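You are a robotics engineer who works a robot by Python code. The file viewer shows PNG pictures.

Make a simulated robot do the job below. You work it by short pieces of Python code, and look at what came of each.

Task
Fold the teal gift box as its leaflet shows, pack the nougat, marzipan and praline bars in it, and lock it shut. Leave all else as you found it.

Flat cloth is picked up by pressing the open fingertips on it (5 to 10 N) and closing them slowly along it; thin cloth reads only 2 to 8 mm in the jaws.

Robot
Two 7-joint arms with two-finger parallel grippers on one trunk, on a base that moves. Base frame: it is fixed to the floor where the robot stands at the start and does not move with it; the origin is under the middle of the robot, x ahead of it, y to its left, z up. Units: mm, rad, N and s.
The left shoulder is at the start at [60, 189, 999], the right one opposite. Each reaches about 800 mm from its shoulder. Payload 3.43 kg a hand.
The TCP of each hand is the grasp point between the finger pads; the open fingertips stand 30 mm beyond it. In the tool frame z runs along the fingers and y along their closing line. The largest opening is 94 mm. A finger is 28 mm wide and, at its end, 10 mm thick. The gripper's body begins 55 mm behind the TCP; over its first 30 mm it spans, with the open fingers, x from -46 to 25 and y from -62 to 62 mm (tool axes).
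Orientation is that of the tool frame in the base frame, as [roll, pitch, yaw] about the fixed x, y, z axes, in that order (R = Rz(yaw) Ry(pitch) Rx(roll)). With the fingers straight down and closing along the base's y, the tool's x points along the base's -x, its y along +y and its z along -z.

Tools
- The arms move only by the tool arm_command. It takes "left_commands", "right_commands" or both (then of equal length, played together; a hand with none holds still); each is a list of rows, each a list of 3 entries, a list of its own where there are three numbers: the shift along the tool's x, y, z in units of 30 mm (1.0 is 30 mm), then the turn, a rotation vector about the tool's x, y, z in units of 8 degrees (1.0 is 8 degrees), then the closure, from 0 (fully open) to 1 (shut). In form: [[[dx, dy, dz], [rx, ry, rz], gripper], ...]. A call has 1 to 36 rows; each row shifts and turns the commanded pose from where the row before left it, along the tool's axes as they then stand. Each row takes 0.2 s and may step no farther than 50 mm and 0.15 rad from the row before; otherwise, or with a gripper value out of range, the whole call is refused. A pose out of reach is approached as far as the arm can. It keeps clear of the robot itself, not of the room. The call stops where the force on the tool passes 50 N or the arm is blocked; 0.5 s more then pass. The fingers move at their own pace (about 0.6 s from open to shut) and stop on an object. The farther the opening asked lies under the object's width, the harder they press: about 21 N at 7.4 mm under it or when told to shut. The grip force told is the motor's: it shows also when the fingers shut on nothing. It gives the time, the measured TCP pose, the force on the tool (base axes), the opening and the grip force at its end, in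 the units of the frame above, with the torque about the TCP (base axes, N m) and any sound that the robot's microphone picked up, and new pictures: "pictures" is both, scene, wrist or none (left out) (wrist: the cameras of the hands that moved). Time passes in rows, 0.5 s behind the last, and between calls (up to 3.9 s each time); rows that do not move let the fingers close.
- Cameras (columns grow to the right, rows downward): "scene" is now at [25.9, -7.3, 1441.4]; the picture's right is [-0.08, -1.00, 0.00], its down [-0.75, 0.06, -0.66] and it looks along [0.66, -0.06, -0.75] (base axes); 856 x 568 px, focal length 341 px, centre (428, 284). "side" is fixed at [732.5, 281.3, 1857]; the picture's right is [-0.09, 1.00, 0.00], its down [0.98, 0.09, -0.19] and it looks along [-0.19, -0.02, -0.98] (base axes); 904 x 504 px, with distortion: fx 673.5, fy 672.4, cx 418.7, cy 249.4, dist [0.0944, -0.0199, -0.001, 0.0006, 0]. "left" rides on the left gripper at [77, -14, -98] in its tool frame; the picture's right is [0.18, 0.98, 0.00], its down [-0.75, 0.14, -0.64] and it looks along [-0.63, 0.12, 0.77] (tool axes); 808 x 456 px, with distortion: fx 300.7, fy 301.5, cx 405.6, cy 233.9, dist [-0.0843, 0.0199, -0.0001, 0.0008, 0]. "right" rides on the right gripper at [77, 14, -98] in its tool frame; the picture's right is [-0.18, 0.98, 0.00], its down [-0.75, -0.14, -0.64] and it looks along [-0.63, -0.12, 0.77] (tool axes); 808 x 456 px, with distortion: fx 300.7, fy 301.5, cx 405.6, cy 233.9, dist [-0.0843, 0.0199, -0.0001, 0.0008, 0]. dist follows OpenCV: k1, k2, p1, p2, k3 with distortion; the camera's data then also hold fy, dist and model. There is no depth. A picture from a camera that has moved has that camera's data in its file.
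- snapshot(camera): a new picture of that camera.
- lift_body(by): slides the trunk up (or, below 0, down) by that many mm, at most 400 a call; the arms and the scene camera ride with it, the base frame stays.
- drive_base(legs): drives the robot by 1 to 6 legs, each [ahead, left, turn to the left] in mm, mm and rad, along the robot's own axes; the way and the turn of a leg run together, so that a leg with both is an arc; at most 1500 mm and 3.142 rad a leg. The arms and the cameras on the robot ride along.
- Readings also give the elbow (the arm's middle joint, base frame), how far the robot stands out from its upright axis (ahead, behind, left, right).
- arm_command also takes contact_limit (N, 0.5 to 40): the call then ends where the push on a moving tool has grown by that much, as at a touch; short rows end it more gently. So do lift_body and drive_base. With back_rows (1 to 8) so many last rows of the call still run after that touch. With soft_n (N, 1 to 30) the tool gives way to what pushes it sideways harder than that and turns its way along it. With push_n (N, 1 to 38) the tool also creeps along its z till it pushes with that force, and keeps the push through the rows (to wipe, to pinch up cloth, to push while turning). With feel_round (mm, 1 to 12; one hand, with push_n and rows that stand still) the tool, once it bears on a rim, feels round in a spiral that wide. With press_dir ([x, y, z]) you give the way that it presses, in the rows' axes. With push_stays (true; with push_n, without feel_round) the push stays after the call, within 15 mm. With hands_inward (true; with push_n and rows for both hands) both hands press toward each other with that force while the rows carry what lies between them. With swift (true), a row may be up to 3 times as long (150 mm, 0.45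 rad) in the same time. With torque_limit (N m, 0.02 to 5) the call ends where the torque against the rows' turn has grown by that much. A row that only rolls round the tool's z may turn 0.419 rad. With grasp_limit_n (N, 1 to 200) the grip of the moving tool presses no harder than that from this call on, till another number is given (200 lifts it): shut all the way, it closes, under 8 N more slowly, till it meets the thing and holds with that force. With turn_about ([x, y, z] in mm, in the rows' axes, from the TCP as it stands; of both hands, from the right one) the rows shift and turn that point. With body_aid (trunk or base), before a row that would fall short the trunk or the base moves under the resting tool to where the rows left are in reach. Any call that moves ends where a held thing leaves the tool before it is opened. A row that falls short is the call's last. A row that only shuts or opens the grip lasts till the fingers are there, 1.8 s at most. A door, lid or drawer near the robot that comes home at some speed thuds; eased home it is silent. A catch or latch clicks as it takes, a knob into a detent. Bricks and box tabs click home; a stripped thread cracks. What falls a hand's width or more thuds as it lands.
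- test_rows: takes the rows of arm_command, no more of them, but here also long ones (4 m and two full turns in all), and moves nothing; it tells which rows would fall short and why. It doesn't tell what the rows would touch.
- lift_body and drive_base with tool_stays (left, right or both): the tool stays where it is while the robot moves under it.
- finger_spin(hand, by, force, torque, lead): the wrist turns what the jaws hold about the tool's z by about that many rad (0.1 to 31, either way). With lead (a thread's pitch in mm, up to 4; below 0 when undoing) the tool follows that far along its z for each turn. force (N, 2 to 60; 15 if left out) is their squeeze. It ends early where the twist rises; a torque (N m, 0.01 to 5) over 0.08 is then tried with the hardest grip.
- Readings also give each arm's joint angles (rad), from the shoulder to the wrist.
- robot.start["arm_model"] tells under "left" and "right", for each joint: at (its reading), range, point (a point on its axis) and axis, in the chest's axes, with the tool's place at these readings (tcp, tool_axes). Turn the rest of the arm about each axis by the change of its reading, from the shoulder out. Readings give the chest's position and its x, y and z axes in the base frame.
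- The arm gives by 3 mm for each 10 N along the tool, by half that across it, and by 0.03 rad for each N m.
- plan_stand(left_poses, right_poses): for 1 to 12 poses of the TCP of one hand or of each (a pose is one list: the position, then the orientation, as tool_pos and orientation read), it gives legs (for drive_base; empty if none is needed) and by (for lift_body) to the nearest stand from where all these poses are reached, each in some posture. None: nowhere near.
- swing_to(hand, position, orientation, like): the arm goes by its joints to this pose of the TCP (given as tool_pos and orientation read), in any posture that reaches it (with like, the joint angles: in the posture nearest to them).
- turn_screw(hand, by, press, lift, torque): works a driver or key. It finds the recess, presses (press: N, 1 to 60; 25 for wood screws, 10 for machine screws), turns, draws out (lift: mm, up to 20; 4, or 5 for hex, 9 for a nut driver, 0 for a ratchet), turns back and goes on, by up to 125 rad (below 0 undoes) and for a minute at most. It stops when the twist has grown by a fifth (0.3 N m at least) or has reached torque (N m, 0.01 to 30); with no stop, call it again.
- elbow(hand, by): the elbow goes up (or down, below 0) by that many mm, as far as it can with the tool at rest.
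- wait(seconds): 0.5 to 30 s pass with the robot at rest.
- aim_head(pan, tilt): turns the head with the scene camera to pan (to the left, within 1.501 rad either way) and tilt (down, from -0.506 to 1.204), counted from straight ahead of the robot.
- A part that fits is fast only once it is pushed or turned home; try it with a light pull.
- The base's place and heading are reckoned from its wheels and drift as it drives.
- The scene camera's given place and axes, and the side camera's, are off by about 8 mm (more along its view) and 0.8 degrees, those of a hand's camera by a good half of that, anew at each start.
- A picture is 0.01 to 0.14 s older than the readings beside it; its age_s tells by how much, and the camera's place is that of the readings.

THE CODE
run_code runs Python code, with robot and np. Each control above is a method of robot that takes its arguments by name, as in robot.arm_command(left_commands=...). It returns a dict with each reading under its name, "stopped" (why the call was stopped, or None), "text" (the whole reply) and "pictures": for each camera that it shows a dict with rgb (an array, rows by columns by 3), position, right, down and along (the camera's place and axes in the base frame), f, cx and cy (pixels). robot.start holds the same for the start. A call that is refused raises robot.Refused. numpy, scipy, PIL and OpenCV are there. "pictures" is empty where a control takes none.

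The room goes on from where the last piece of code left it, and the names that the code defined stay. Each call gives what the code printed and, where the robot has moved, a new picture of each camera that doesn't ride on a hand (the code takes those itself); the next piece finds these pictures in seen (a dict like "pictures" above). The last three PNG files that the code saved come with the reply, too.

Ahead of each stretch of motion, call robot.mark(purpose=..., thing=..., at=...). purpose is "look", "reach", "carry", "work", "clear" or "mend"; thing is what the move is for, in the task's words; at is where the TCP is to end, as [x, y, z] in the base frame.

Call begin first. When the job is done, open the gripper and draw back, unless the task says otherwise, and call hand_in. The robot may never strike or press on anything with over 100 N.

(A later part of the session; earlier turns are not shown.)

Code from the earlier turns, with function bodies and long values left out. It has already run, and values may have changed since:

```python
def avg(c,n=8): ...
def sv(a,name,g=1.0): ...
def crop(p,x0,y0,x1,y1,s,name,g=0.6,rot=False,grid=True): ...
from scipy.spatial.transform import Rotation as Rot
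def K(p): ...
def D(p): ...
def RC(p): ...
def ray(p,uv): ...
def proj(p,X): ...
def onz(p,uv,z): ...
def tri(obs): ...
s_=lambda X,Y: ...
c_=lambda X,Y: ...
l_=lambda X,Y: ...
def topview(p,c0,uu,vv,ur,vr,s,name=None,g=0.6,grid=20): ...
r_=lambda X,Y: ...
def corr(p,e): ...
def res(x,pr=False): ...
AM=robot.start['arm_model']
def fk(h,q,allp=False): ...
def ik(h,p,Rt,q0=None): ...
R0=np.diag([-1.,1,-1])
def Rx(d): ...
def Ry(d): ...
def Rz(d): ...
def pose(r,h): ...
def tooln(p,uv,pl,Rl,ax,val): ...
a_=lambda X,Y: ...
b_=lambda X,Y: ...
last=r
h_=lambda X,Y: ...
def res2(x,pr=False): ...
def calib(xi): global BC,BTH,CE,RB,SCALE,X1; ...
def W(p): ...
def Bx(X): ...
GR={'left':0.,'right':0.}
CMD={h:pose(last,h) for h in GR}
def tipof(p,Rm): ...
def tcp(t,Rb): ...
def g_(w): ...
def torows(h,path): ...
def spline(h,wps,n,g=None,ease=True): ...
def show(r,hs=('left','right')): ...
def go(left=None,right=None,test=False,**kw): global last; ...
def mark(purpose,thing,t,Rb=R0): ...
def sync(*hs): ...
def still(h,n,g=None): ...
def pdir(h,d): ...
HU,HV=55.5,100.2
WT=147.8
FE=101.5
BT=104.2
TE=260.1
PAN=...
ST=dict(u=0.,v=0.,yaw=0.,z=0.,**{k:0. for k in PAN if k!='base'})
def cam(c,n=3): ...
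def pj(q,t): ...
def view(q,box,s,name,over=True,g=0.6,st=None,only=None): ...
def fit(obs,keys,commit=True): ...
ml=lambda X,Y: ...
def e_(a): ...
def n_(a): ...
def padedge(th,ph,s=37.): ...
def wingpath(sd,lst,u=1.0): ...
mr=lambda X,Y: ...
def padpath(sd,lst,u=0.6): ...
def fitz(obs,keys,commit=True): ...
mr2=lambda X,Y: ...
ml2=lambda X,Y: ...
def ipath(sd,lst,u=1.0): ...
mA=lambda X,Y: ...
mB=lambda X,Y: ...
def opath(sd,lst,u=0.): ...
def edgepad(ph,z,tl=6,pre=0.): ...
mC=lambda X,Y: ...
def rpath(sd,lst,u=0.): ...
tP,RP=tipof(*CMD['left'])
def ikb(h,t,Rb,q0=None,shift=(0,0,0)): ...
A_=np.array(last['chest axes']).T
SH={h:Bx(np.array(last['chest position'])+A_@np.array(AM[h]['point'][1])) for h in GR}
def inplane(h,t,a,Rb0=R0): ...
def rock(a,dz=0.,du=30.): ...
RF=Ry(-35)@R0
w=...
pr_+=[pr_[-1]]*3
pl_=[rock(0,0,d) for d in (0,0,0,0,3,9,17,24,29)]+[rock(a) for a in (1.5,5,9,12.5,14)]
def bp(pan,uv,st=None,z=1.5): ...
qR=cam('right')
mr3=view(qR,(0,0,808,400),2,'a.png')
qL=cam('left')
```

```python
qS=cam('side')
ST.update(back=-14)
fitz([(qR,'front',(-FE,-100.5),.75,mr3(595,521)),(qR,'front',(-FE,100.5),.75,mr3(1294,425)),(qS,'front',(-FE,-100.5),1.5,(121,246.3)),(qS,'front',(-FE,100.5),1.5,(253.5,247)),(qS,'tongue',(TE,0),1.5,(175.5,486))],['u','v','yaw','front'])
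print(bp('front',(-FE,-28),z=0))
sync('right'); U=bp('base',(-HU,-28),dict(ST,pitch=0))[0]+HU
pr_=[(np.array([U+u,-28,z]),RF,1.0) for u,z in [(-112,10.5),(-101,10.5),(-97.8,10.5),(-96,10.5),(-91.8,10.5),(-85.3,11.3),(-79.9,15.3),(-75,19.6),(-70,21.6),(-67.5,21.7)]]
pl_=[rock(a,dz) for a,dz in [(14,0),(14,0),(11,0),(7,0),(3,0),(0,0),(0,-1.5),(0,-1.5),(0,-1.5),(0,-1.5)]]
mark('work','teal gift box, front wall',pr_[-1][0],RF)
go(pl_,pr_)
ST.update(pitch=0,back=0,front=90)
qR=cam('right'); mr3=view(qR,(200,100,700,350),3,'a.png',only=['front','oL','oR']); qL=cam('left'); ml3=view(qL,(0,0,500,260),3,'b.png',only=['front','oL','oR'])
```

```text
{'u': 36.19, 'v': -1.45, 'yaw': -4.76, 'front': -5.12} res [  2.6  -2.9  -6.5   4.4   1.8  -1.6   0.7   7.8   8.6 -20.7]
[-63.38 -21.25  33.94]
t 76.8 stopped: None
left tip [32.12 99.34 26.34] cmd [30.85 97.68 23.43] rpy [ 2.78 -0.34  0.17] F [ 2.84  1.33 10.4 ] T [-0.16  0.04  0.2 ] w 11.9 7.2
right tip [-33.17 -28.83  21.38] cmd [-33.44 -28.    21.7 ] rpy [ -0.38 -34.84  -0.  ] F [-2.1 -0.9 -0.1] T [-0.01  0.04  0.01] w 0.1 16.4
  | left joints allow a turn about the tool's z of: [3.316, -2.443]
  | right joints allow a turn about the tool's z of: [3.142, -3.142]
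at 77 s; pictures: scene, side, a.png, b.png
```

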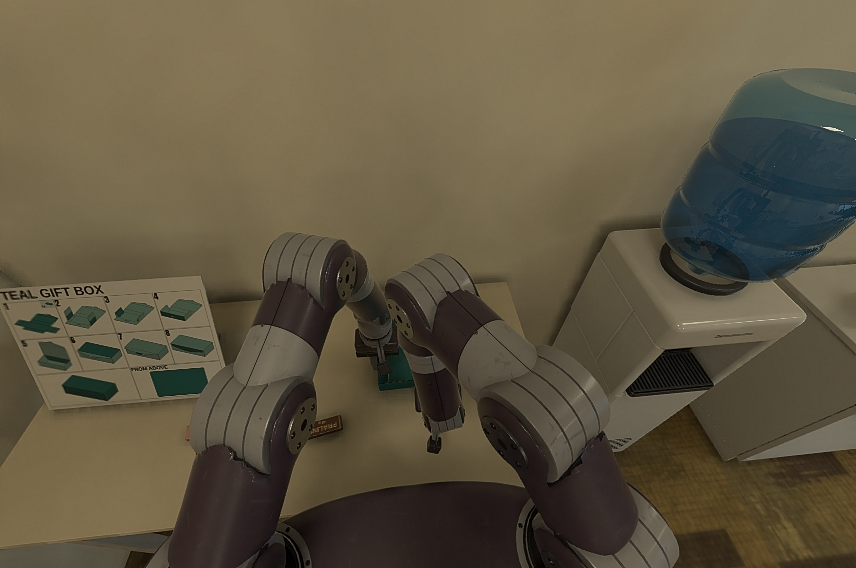

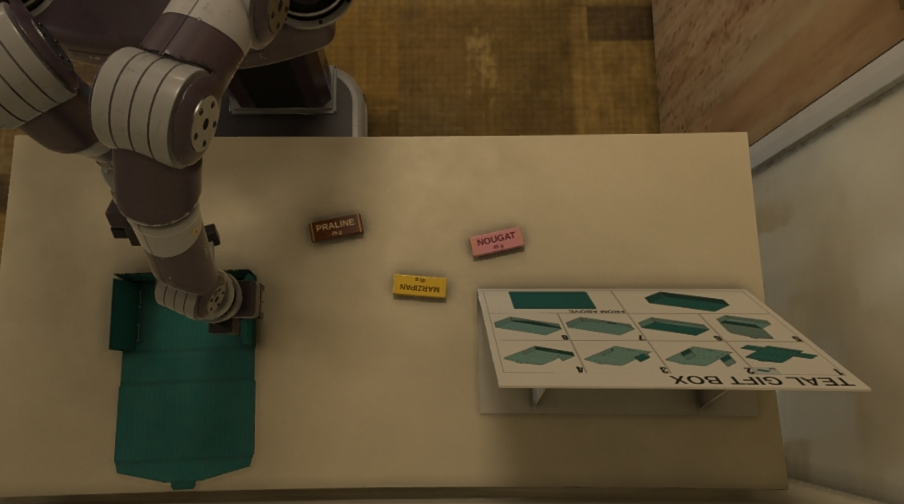

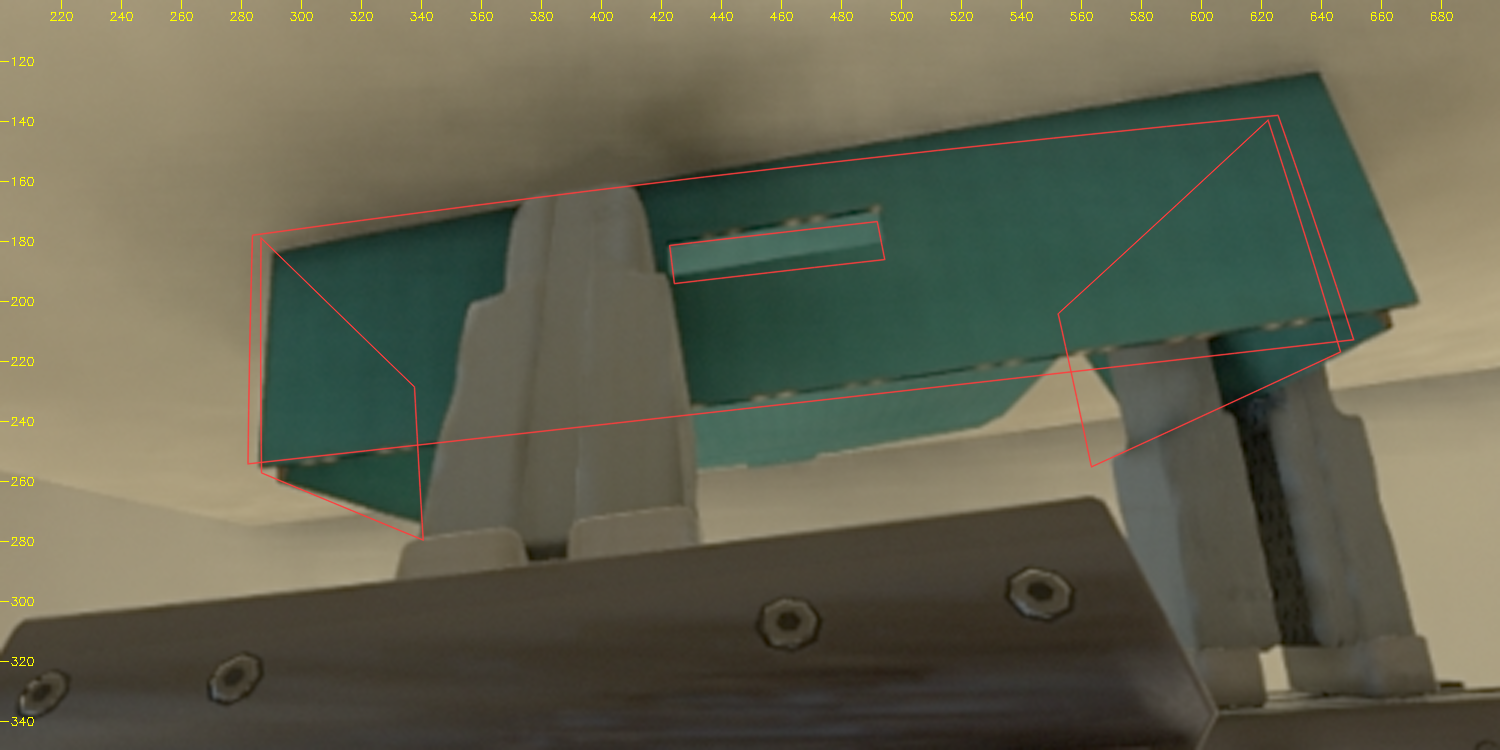

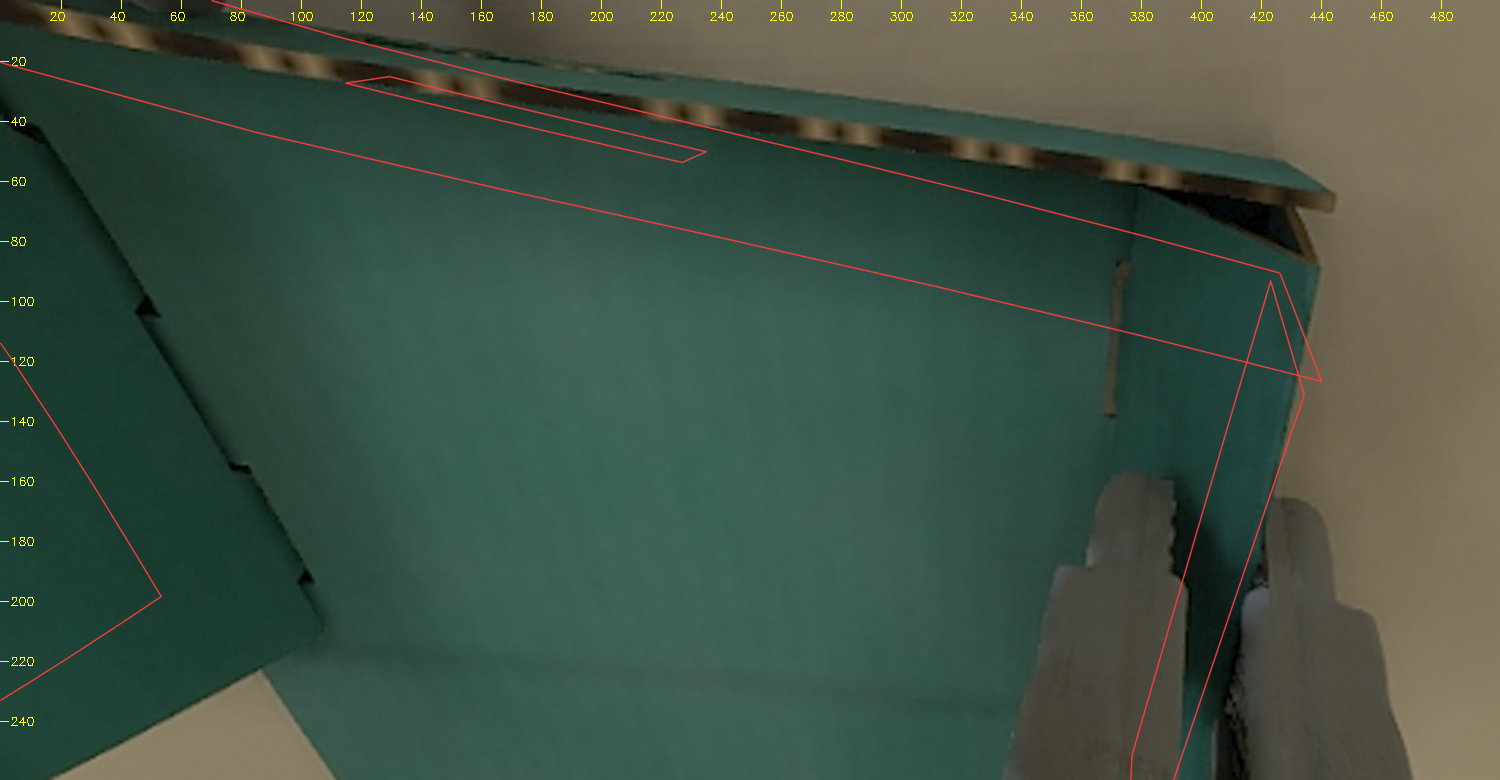

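```python
qS=cam('side')
fitz([(qR,'front',(-FE,-100.5),0,mr3(259,467)),(qR,'front',(-FE,100.5),0,mr3(1419,301)),(qR,'front',(-HU,-100.5),0,mr3(273,253)),(qR,'front',(-HU,100.5),0,mr3(1319,73)),
(qL,'front',(-FE,100.5),.75,ml3(1336,203)),(qL,'oL',(-53.2,WT),0,ml3(1320,266)),(qL,'base',(53.2,-HV-.7),0,ml3(261,669)),(qS,'tongue',(TE,0),1.5,(183,488.3))],['u','v','yaw','front'])
t0,Rb=tipof(*CMD['right'])
d=29.5*np.radians(92-ST['front'])+0.7; print(d)
go(right=[(t0+[d*k,0,0],Rb,1.0) for k in (0.5,1,1)])
qL=cam('left'); ml3=view(qL,(0,0,500,260),3,'b.png',only=['front','oL','oR'])
```

```text
{'u': 36.27, 'v': 3.63, 'yaw': 3.35, 'front': 84.68} res [-0.9  1.8 -2.5 -0.3 -0.6  3.1 -3.2 -1.7  1.6 -0.5  2.6  1.3 -0.8 -4.2  5.   1.6]
4.4668997323951025
t 77.5 stopped: None
left tip [32.12 99.34 26.34] cmd [30.85 97.68 23.43] rpy [ 2.78 -0.34  0.17] F [2.32 1.08 9.7 ] T [-0.18 -0.01  0.14] w 11.9 7.6
right tip [-30.16 -31.94  21.08] cmd [-28.98 -28.    21.7 ] rpy [ -0.38 -34.84  -0.  ] F [-2.01 -0.   -0.4 ] T [0.01 0.06 0.  ] w 0.1 16.6
  | right joints allow a turn about the tool's z of: [2.967, -3.142]
at 78 s; pictures: scene, side, b.png
```

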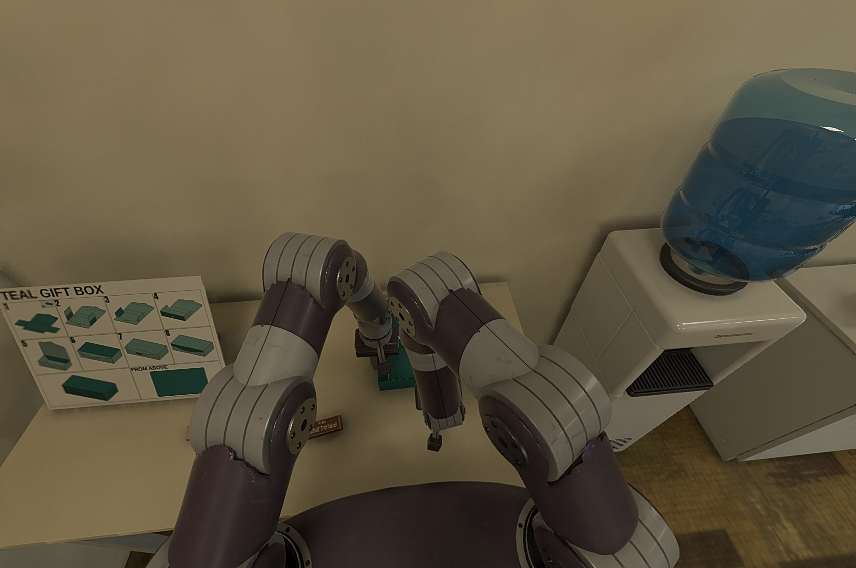

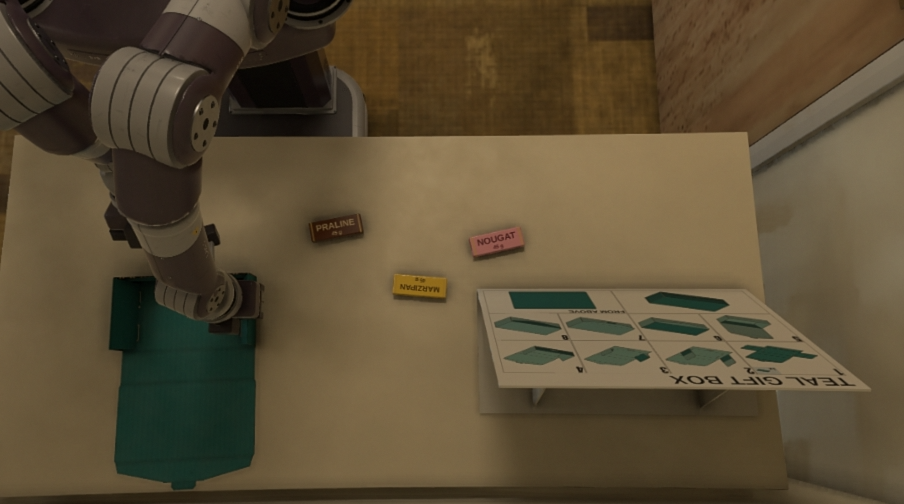

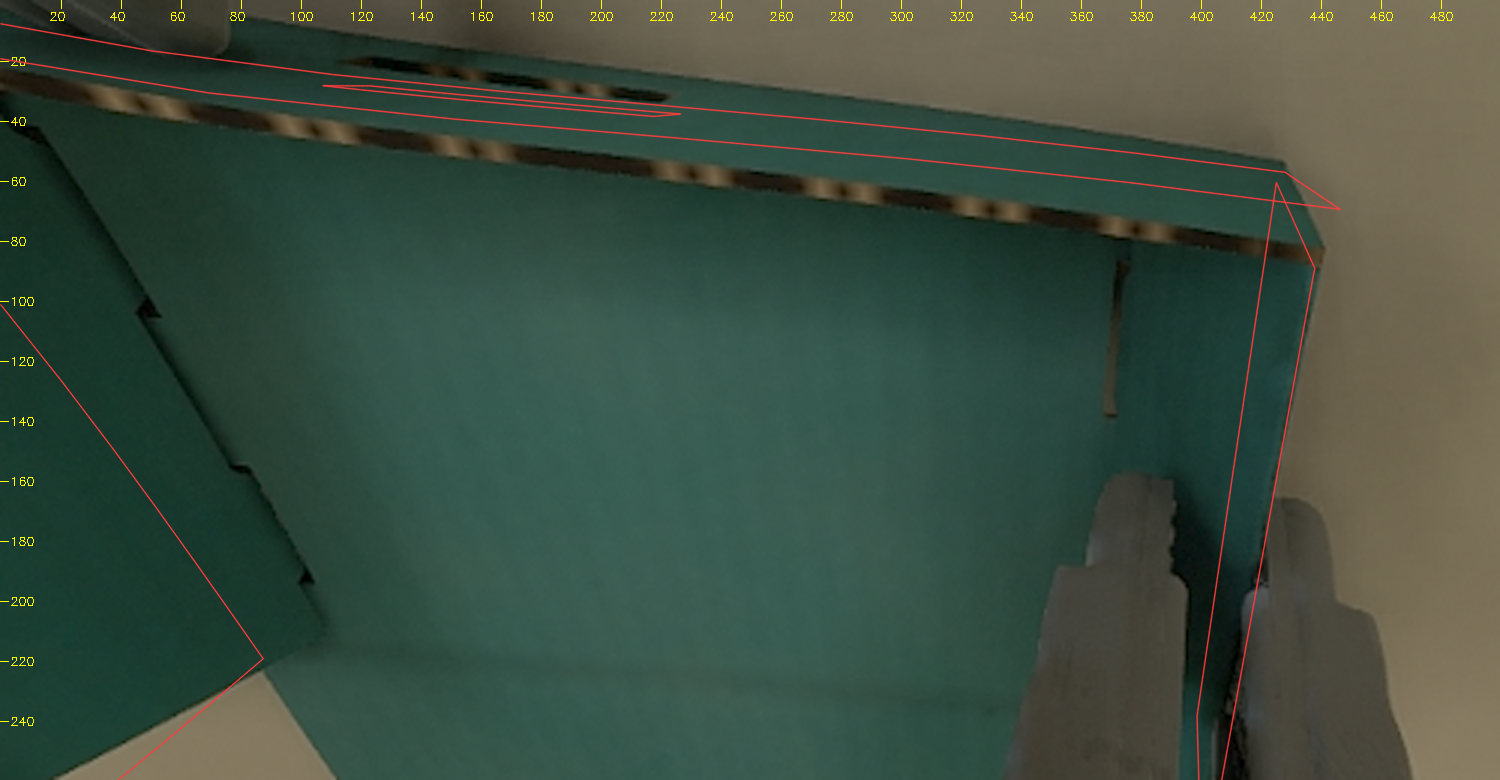

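```python
def fingerpts(gap=0.):
    prof=[(0.8,0),(6.5,0),(8,-.4),(9.1,-1.5),(9.6,-3),(9.6,-28),(14.5,-31),(14.5,-72),(20,-74),(20,-85)]
    pr=[]
    for a,b in zip(prof[:-1],prof[1:]): pr+=list(np.linspace(a,b,max(2,int(np.hypot(*(np.array(a)-b))/0.7))))
    pr+=[(0.8 if z>-27 else -0.7,z) for z in np.arange(0,-85,-0.7)]
    return np.array([(x,s*(gap/2+y),z) for y,z in pr for s in (1,-1) for x in np.linspace(-14,14,9)])
FP0=fingerpts()
def eb(a): a=np.radians(a); return np.array([np.cos(a),np.sin(a)])
def nb(a): a=np.radians(a); return np.array([np.sin(a),-np.cos(a)])
def BW(t,Rb,g=1.0): return (Rz(ST['yaw'])@np.array(t,float)+[ST['u'],ST['v'],0],Rz(ST['yaw'])@Rb,g)
def WB(h):
    t,Rb=tipof(*pose(last,h)); return Rz(-ST['yaw'])@(t-[ST['u'],ST['v'],0]),Rz(-ST['yaw'])@Rb
def lidpose(B,Lh,s,Rb,vt,gap=0.):
    Q=FP0@Rb.T; Q=Q[np.abs(Q[:,1]+vt)<=102.3][:,[0,2]]; n=nb(B+Lh); q=Q[np.argmin(Q@n)]
    c=np.array([HU,0.75])+48.7*eb(B)+s*eb(B+Lh)+(0.75+gap)*n; t=c-q
    return np.array([t[0],vt,t[1]]),q
R5=Rz(-25)@Rx(55)@R0
ST.update(u=34,v=3,yaw=1.5)
sync('right')
w=[([-50,-34,19],RF),([-70,-50,18],Ry(-34)@Rx(6)@R0),([-62,-118,30],Rz(-10)@Ry(-26)@Rx(25)@R0),([40,-140,34],Rz(-22)@Ry(-8)@Rx(48)@R0),([150,-128,16],R5)]
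pr_=spline('right',w,14)
p5=[BW(lidpose(B,0,13,R5,-88)[0],R5) for B in (40,50,60,70,80,92)]
p6=[BW(lidpose(B,Lh,s,R5,-88)[0],R5) for B,Lh,s in [(60,0,50),(35,0,90),(55,15,90),(70,30,72),(80,50,66),(88,70,66),(90,90,66)]]
q=None
for a in pr_+p5+p6:
    q,e=ikb('right',a[0],a[1],q); print(a[0],q,round(e,1))
go(right=pr_+p5+p6,test=True)
sync('left'); tP,RP=tipof(*CMD['left'])
def rockf(a,dz=0.):
    c=np.array([ST['u']-HU,0,0.]); Rm=Ry(a); return (c+Rm@(tP-c)+[0,0,dz],Rm@RP,1.0)
go(left=[rockf(a,2.5) for a in (0,-3,-8,-13,-18,-20)],test=True)
```

```text
[-48.04 -33.61  19.14] [-0.59  0.78  0.57  2.09  0.43 -0.87  0.22] 0.0
[-66.29 -43.15  18.16] [-0.52  0.76  0.64  2.14  0.28 -0.98  0.29] 0.0
[-69.71 -61.07  18.82] [-0.35  0.75  0.67  2.17  0.06 -1.04  0.3 ] 0.0
[-67.72 -87.42  23.37] [-0.1   0.74  0.66  2.19 -0.2  -1.02  0.28] 0.0
[ -63.96 -112.22   28.78] [ 0.14  0.74  0.61  2.19 -0.47 -0.95  0.32] 0.0
[ -56.4  -123.16   30.93] [ 0.27  0.78  0.54  2.17 -0.7  -0.87  0.46] 0.0
[ -36.56 -130.79   32.32] [ 0.34  0.84  0.43  2.11 -0.94 -0.8   0.69] 0.0
[  -8.29 -136.41   33.34] [ 0.38  0.93  0.32  2.02 -1.19 -0.78  0.99] 0.0
[  22.42 -139.48   33.9 ] [ 0.4   1.02  0.22  1.91 -1.4  -0.81  1.3 ] 0.0
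[  50.69 -139.84   33.66] [ 0.39  1.11  0.15  1.79 -1.53 -0.85  1.52] 0.0
[  78.94 -138.17   30.39] [ 0.38  1.19  0.1   1.68 -1.61 -0.88  1.69] 0.0
[ 106.33 -135.14   25.36] [ 0.36  1.27  0.05  1.55 -1.66 -0.92  1.84] 0.0
[ 130.66 -131.49   20.21] [ 0.34  1.35  0.    1.43 -1.71 -0.95  1.98] 0.0
[ 150. -128.   16.] [ 0.32  1.43 -0.03  1.33 -1.74 -0.97  2.08] 0.0
[161.41 -81.69   6.88] [ 0.22  1.47 -0.04  1.28 -1.69 -0.94  2.11] 0.0
[153.9  -81.89  14.57] [ 0.23  1.42 -0.02  1.34 -1.67 -0.94  2.07] 0.0
[145.16 -82.12  20.85] [ 0.23  1.38 -0.01  1.39 -1.65 -0.94  2.03] 0.0
[135.47 -82.37  25.51] [ 0.24  1.34  0.01  1.45 -1.63 -0.94  1.99] 0.0
[125.12 -82.64  28.42] [ 0.24  1.31  0.03  1.5  -1.61 -0.94  1.95] 0.0
[112.28 -82.98  58.88] [ 0.25  1.2   0.05  1.62 -1.6  -0.94  1.92] 0.0
[163.66 -81.63  52.89] [ 0.22  1.33 -0.04  1.39 -1.71 -0.94  2.14] 0.0
[227.68 -79.96  46.73] [ 0.19  1.57 -0.16  0.98 -1.88 -0.99  2.48] 0.0
[173.07 -81.39  92.  ] [ 0.22  1.24 -0.05  1.41 -1.75 -0.95  2.22] 0.0
[118.58 -82.82 113.99] [ 0.25  1.05  0.04  1.69 -1.66 -0.94  2.02] 0.0
[ 74.45 -83.97 105.89] [ 0.28  0.98  0.11  1.83 -1.58 -0.95  1.84] 0.0
[ 48.   -84.66  81.43] [ 0.3   1.    0.17  1.86 -1.52 -0.95  1.7 ] 0.0
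[ 38.04 -84.92  56.79] [ 0.31  1.06  0.2   1.84 -1.49 -0.96  1.62] 0.0
every row is in reach
every row is in reach
at 78 s; pictures: scene, side
```

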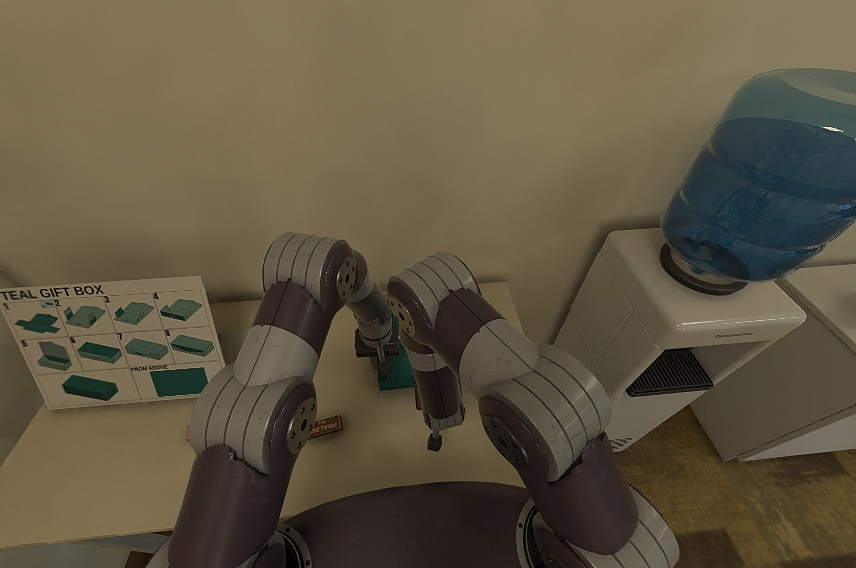

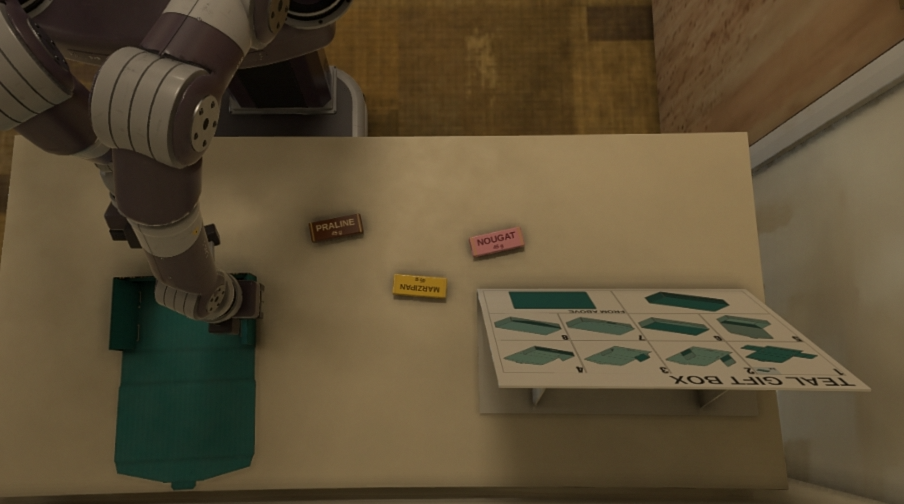

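```python
sync('right')
w=[([-50,-35,19],RF),([-73,-52,18],Ry(-34)@Rx(6)@R0),([-68,-120,30],Rz(-10)@Ry(-26)@Rx(25)@R0),([40,-140,34],Rz(-22)@Ry(-8)@Rx(48)@R0),([160,-126,17],R5)]
pr_=spline('right',w,15)
pl_=[rockf(0)]*8+[rockf(0,2.5)]+[rockf(a,3) for a in (-2,-6,-11,-16,-19.5,-21)]
mark('reach','teal gift box, back wall',pr_[-1][0],R5)
go(pl_,pr_)
ST.update(pitch=-21,back=-11,lid=-4,front=48)
qR=cam('right'); mr3=view(qR,(0,0,808,400),2,'a.png'); qL=cam('left'); ml3=view(qL,(0,0,808,330),2,'b.png'); qS=cam('side'); ms=view(qS,(60,230,300,504),4,'c.png')
```

```text
t 81.6 stopped: None
left tip [17.92 99.81 42.79] cmd [19.12 99.34 46.8 ] rpy [  2.67 -20.8   -0.  ] F [0.34 0.37 1.  ] T [-0.23  0.01  0.06] w 11.5 8.5
right tip [ 162.5  -125.67   18.23] cmd [ 160. -126.   17.] rpy [ 55.1   -0.11 -25.11] F [ 0.41  0.06 -0.3 ] T [ 0.03 -0.06  0.02] w 0.1 15.9
  | left joints allow a turn about the tool's z of: [5.76, -1.92]
  | right joints allow a turn about the tool's z of: [0.873, -5.236]
at 82 s; pictures: scene, side, a.png, b.png, c.png
```

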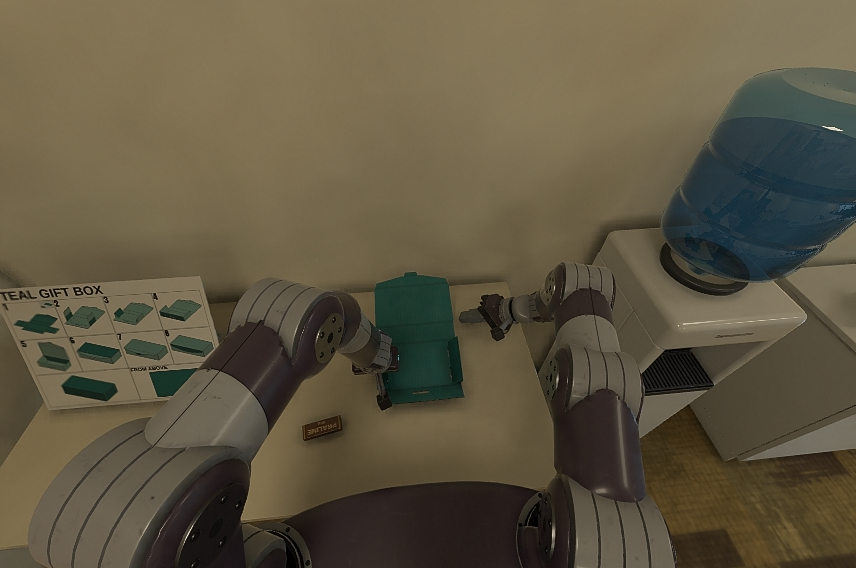

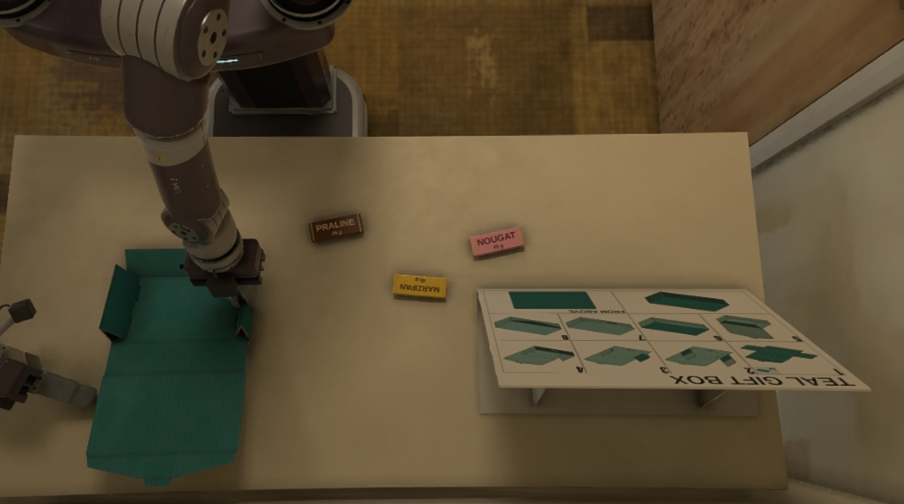

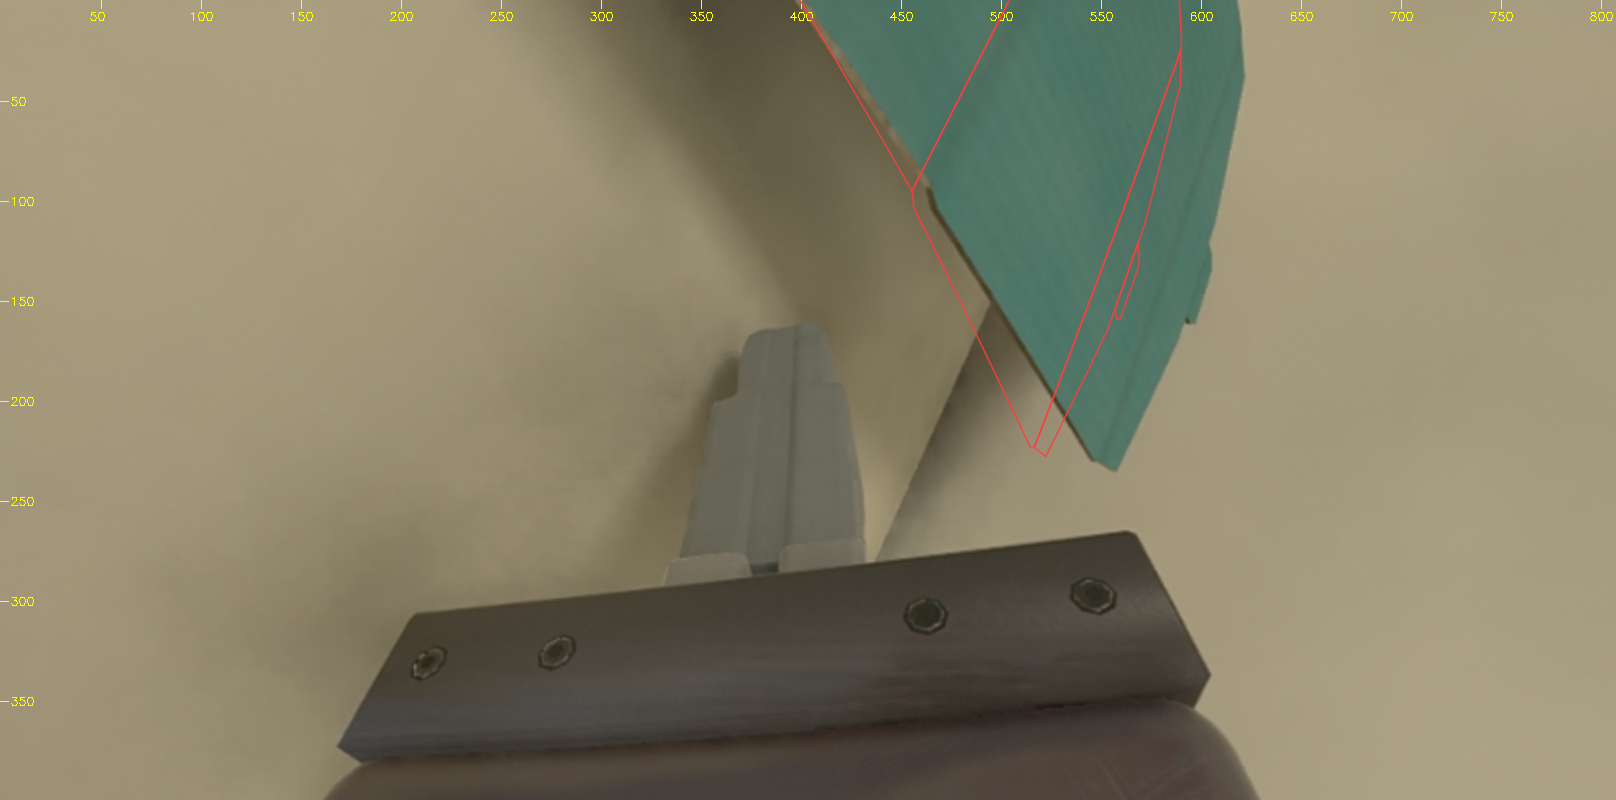

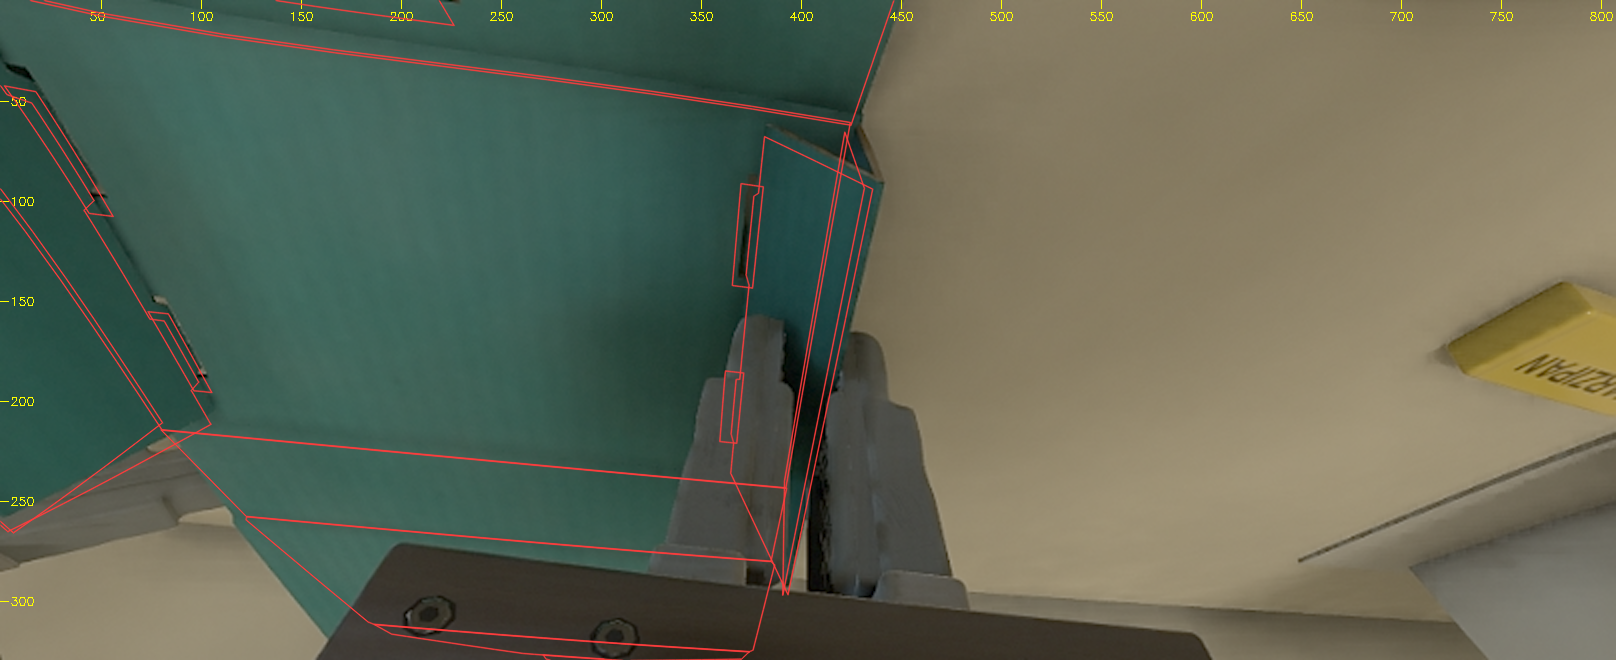

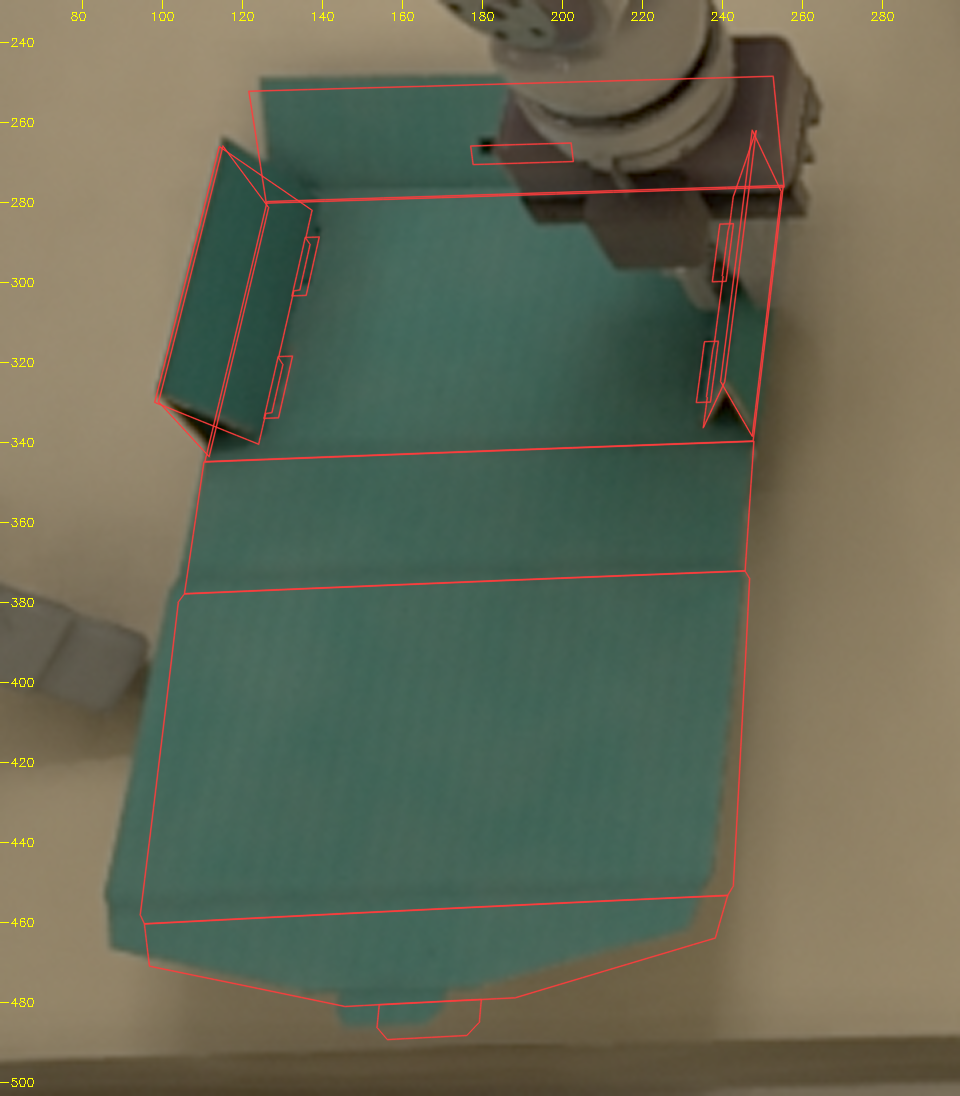

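```python
qC=cam('scene'); 
fitz([(qR,'lid',(BT,-100.5),1.5,mr3(932,187)),(qR,'lid',(214.8,-102.3),1.5,mr3(1095,459)),(qR,'flap',(232,97),1.5,mr3(1245,77)),
(qS,'lid',(214.8,-102.3),1.5,ms(105,893)),(qS,'flap',(232,97),1.5,ms(693,928)),(qS,'front',(-FE,-100.5),1.5,ms(260,78)),(qS,'oR',(-53.2,-WT),0,ms(222,137)),(qS,'oR',(53.2,-WT),0,ms(156,393)),
(qL,'oL',(-53.2,WT),0,ml3(884,182)),(qL,'base',(53.2,-HV-.7),0,ml3(172,434))],['u','v','yaw','pitch','back','lid','front'])
print(last['left_joint angles'],bp('lid',(BT+13,-102),z=0))
view(qC,(360,260,490,420),7,'a.png')
```

```text
{'u': 35.18, 'v': 4.61, 'yaw': 1.45, 'pitch': -22.61, 'back': -11.32, 'lid': 4.15, 'front': 38.23} res [-0.2 -1.5  1.2 -2.  -0.5 -3.2  2.4  4.2  1.9  1.4  0.6  2.7  0.4  2.1 -0.1  1.1 -0.9  3.6 -6.4 -2.8]
[-0.403, 0.305, 1.124, 1.37, -1.456, 0.182, 1.827] [144.89 -94.65  55.63]
at 82 s; pictures: a.png
```

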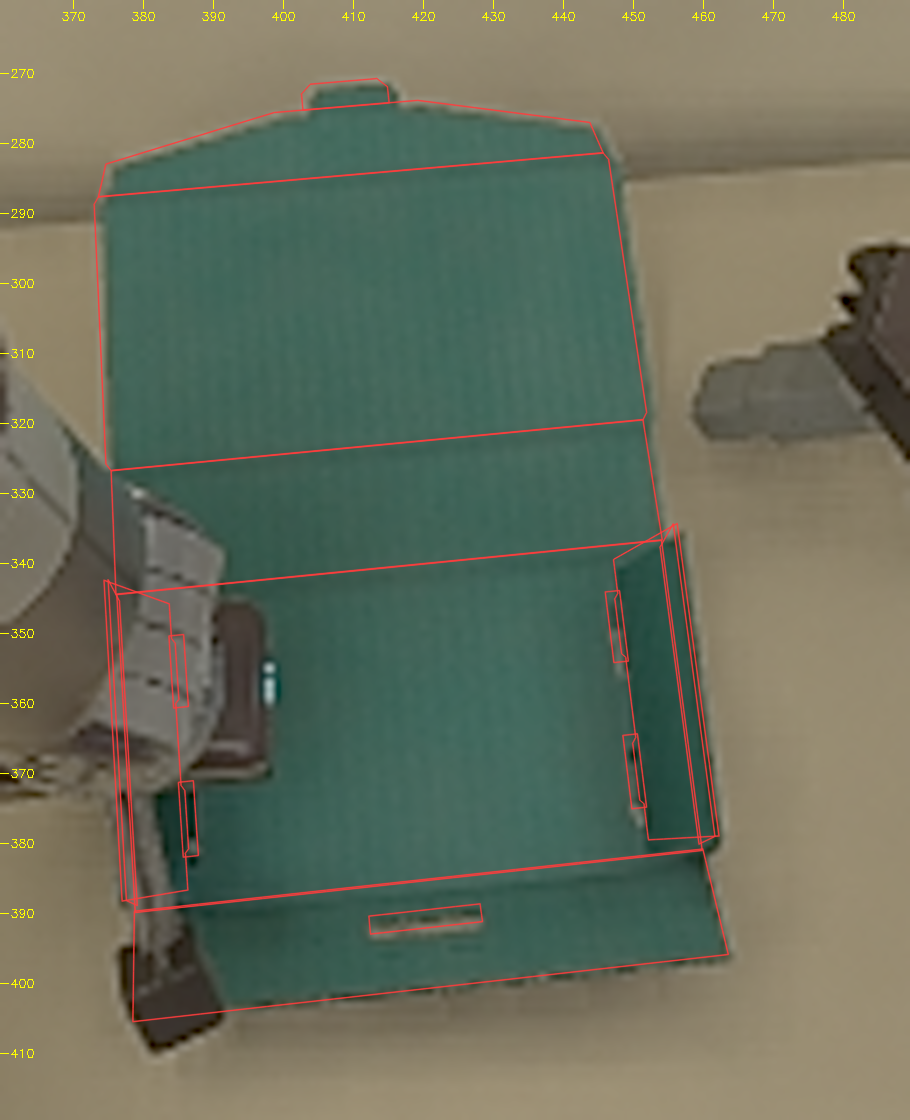

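```python
sync('right'); ST.update(pitch=0,u=34.5,v=3.5,yaw=1.0,lid=0)
pb=[lidpose(B,0,13,R5,-88)[0] for B in (53,62,71,80,87,90)]
print(pb)
pr_=[BW(t,R5) for t in [[127,-118,17],[126,-100,16],[125,-89,16],[123,-88,16],[121,-88,16.3],[119,-88,16.5],pb[0],pb[0]+[-2,0,1.5]]+pb[1:]+[pb[-1]+[-2,0,0]]]
pl_=[rockf(a,dz) for a,dz in [(-21,3),(-21,3),(-20,3),(-16,3),(-11,3),(-6,3),(-2,2.5),(0,1.5)]]+[rockf(0,0)]*6
go(pl_,pr_,test=True)
mark('work','teal gift box, back wall',pr_[-1][0],R5)
go(pl_,pr_)
ST.update(back=88,lid=3)
qR=cam('right'); mr3=view(qR,(0,0,808,456),2,'a.png'); qL=cam('left'); ml3=view(qL,(0,0,808,330),2,'b.png'); qS=cam('side'); ms=view(qS,(40,230,300,400),4,'c.png')
```

```text
[array([115.13, -88.  ,  16.62]), array([107.03, -88.  ,  21.92]), array([ 98.19, -88.  ,  25.89]), array([ 88.85, -88.  ,  28.42]), array([ 81.38, -88.  ,  29.37]), array([ 78.34, -88.  ,  47.85])]
every row is in reach
t 84.8 stopped: None
left tip [29.17 99.85 25.14] cmd [32.12 99.34 26.34] rpy [ 3.07  0.4  -0.29] F [-3.22  0.92 10.3 ] T [-0.13  0.07 -0.05] w 11.6 8.5
right tip [111.58 -82.03  47.21] cmd [112.37 -83.15  47.85] rpy [ 55.04  -0.06 -24.25] F [ 0.74 -0.68 -0.2 ] T [-0.01  0.03  0.01] w 0.1 16.5
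  | left joints allow a turn about the tool's z of: [3.316, -2.443]
  | right joints allow a turn about the tool's z of: [1.047, -5.061]
at 85 s; pictures: scene, side, a.png, b.png, c.png
```

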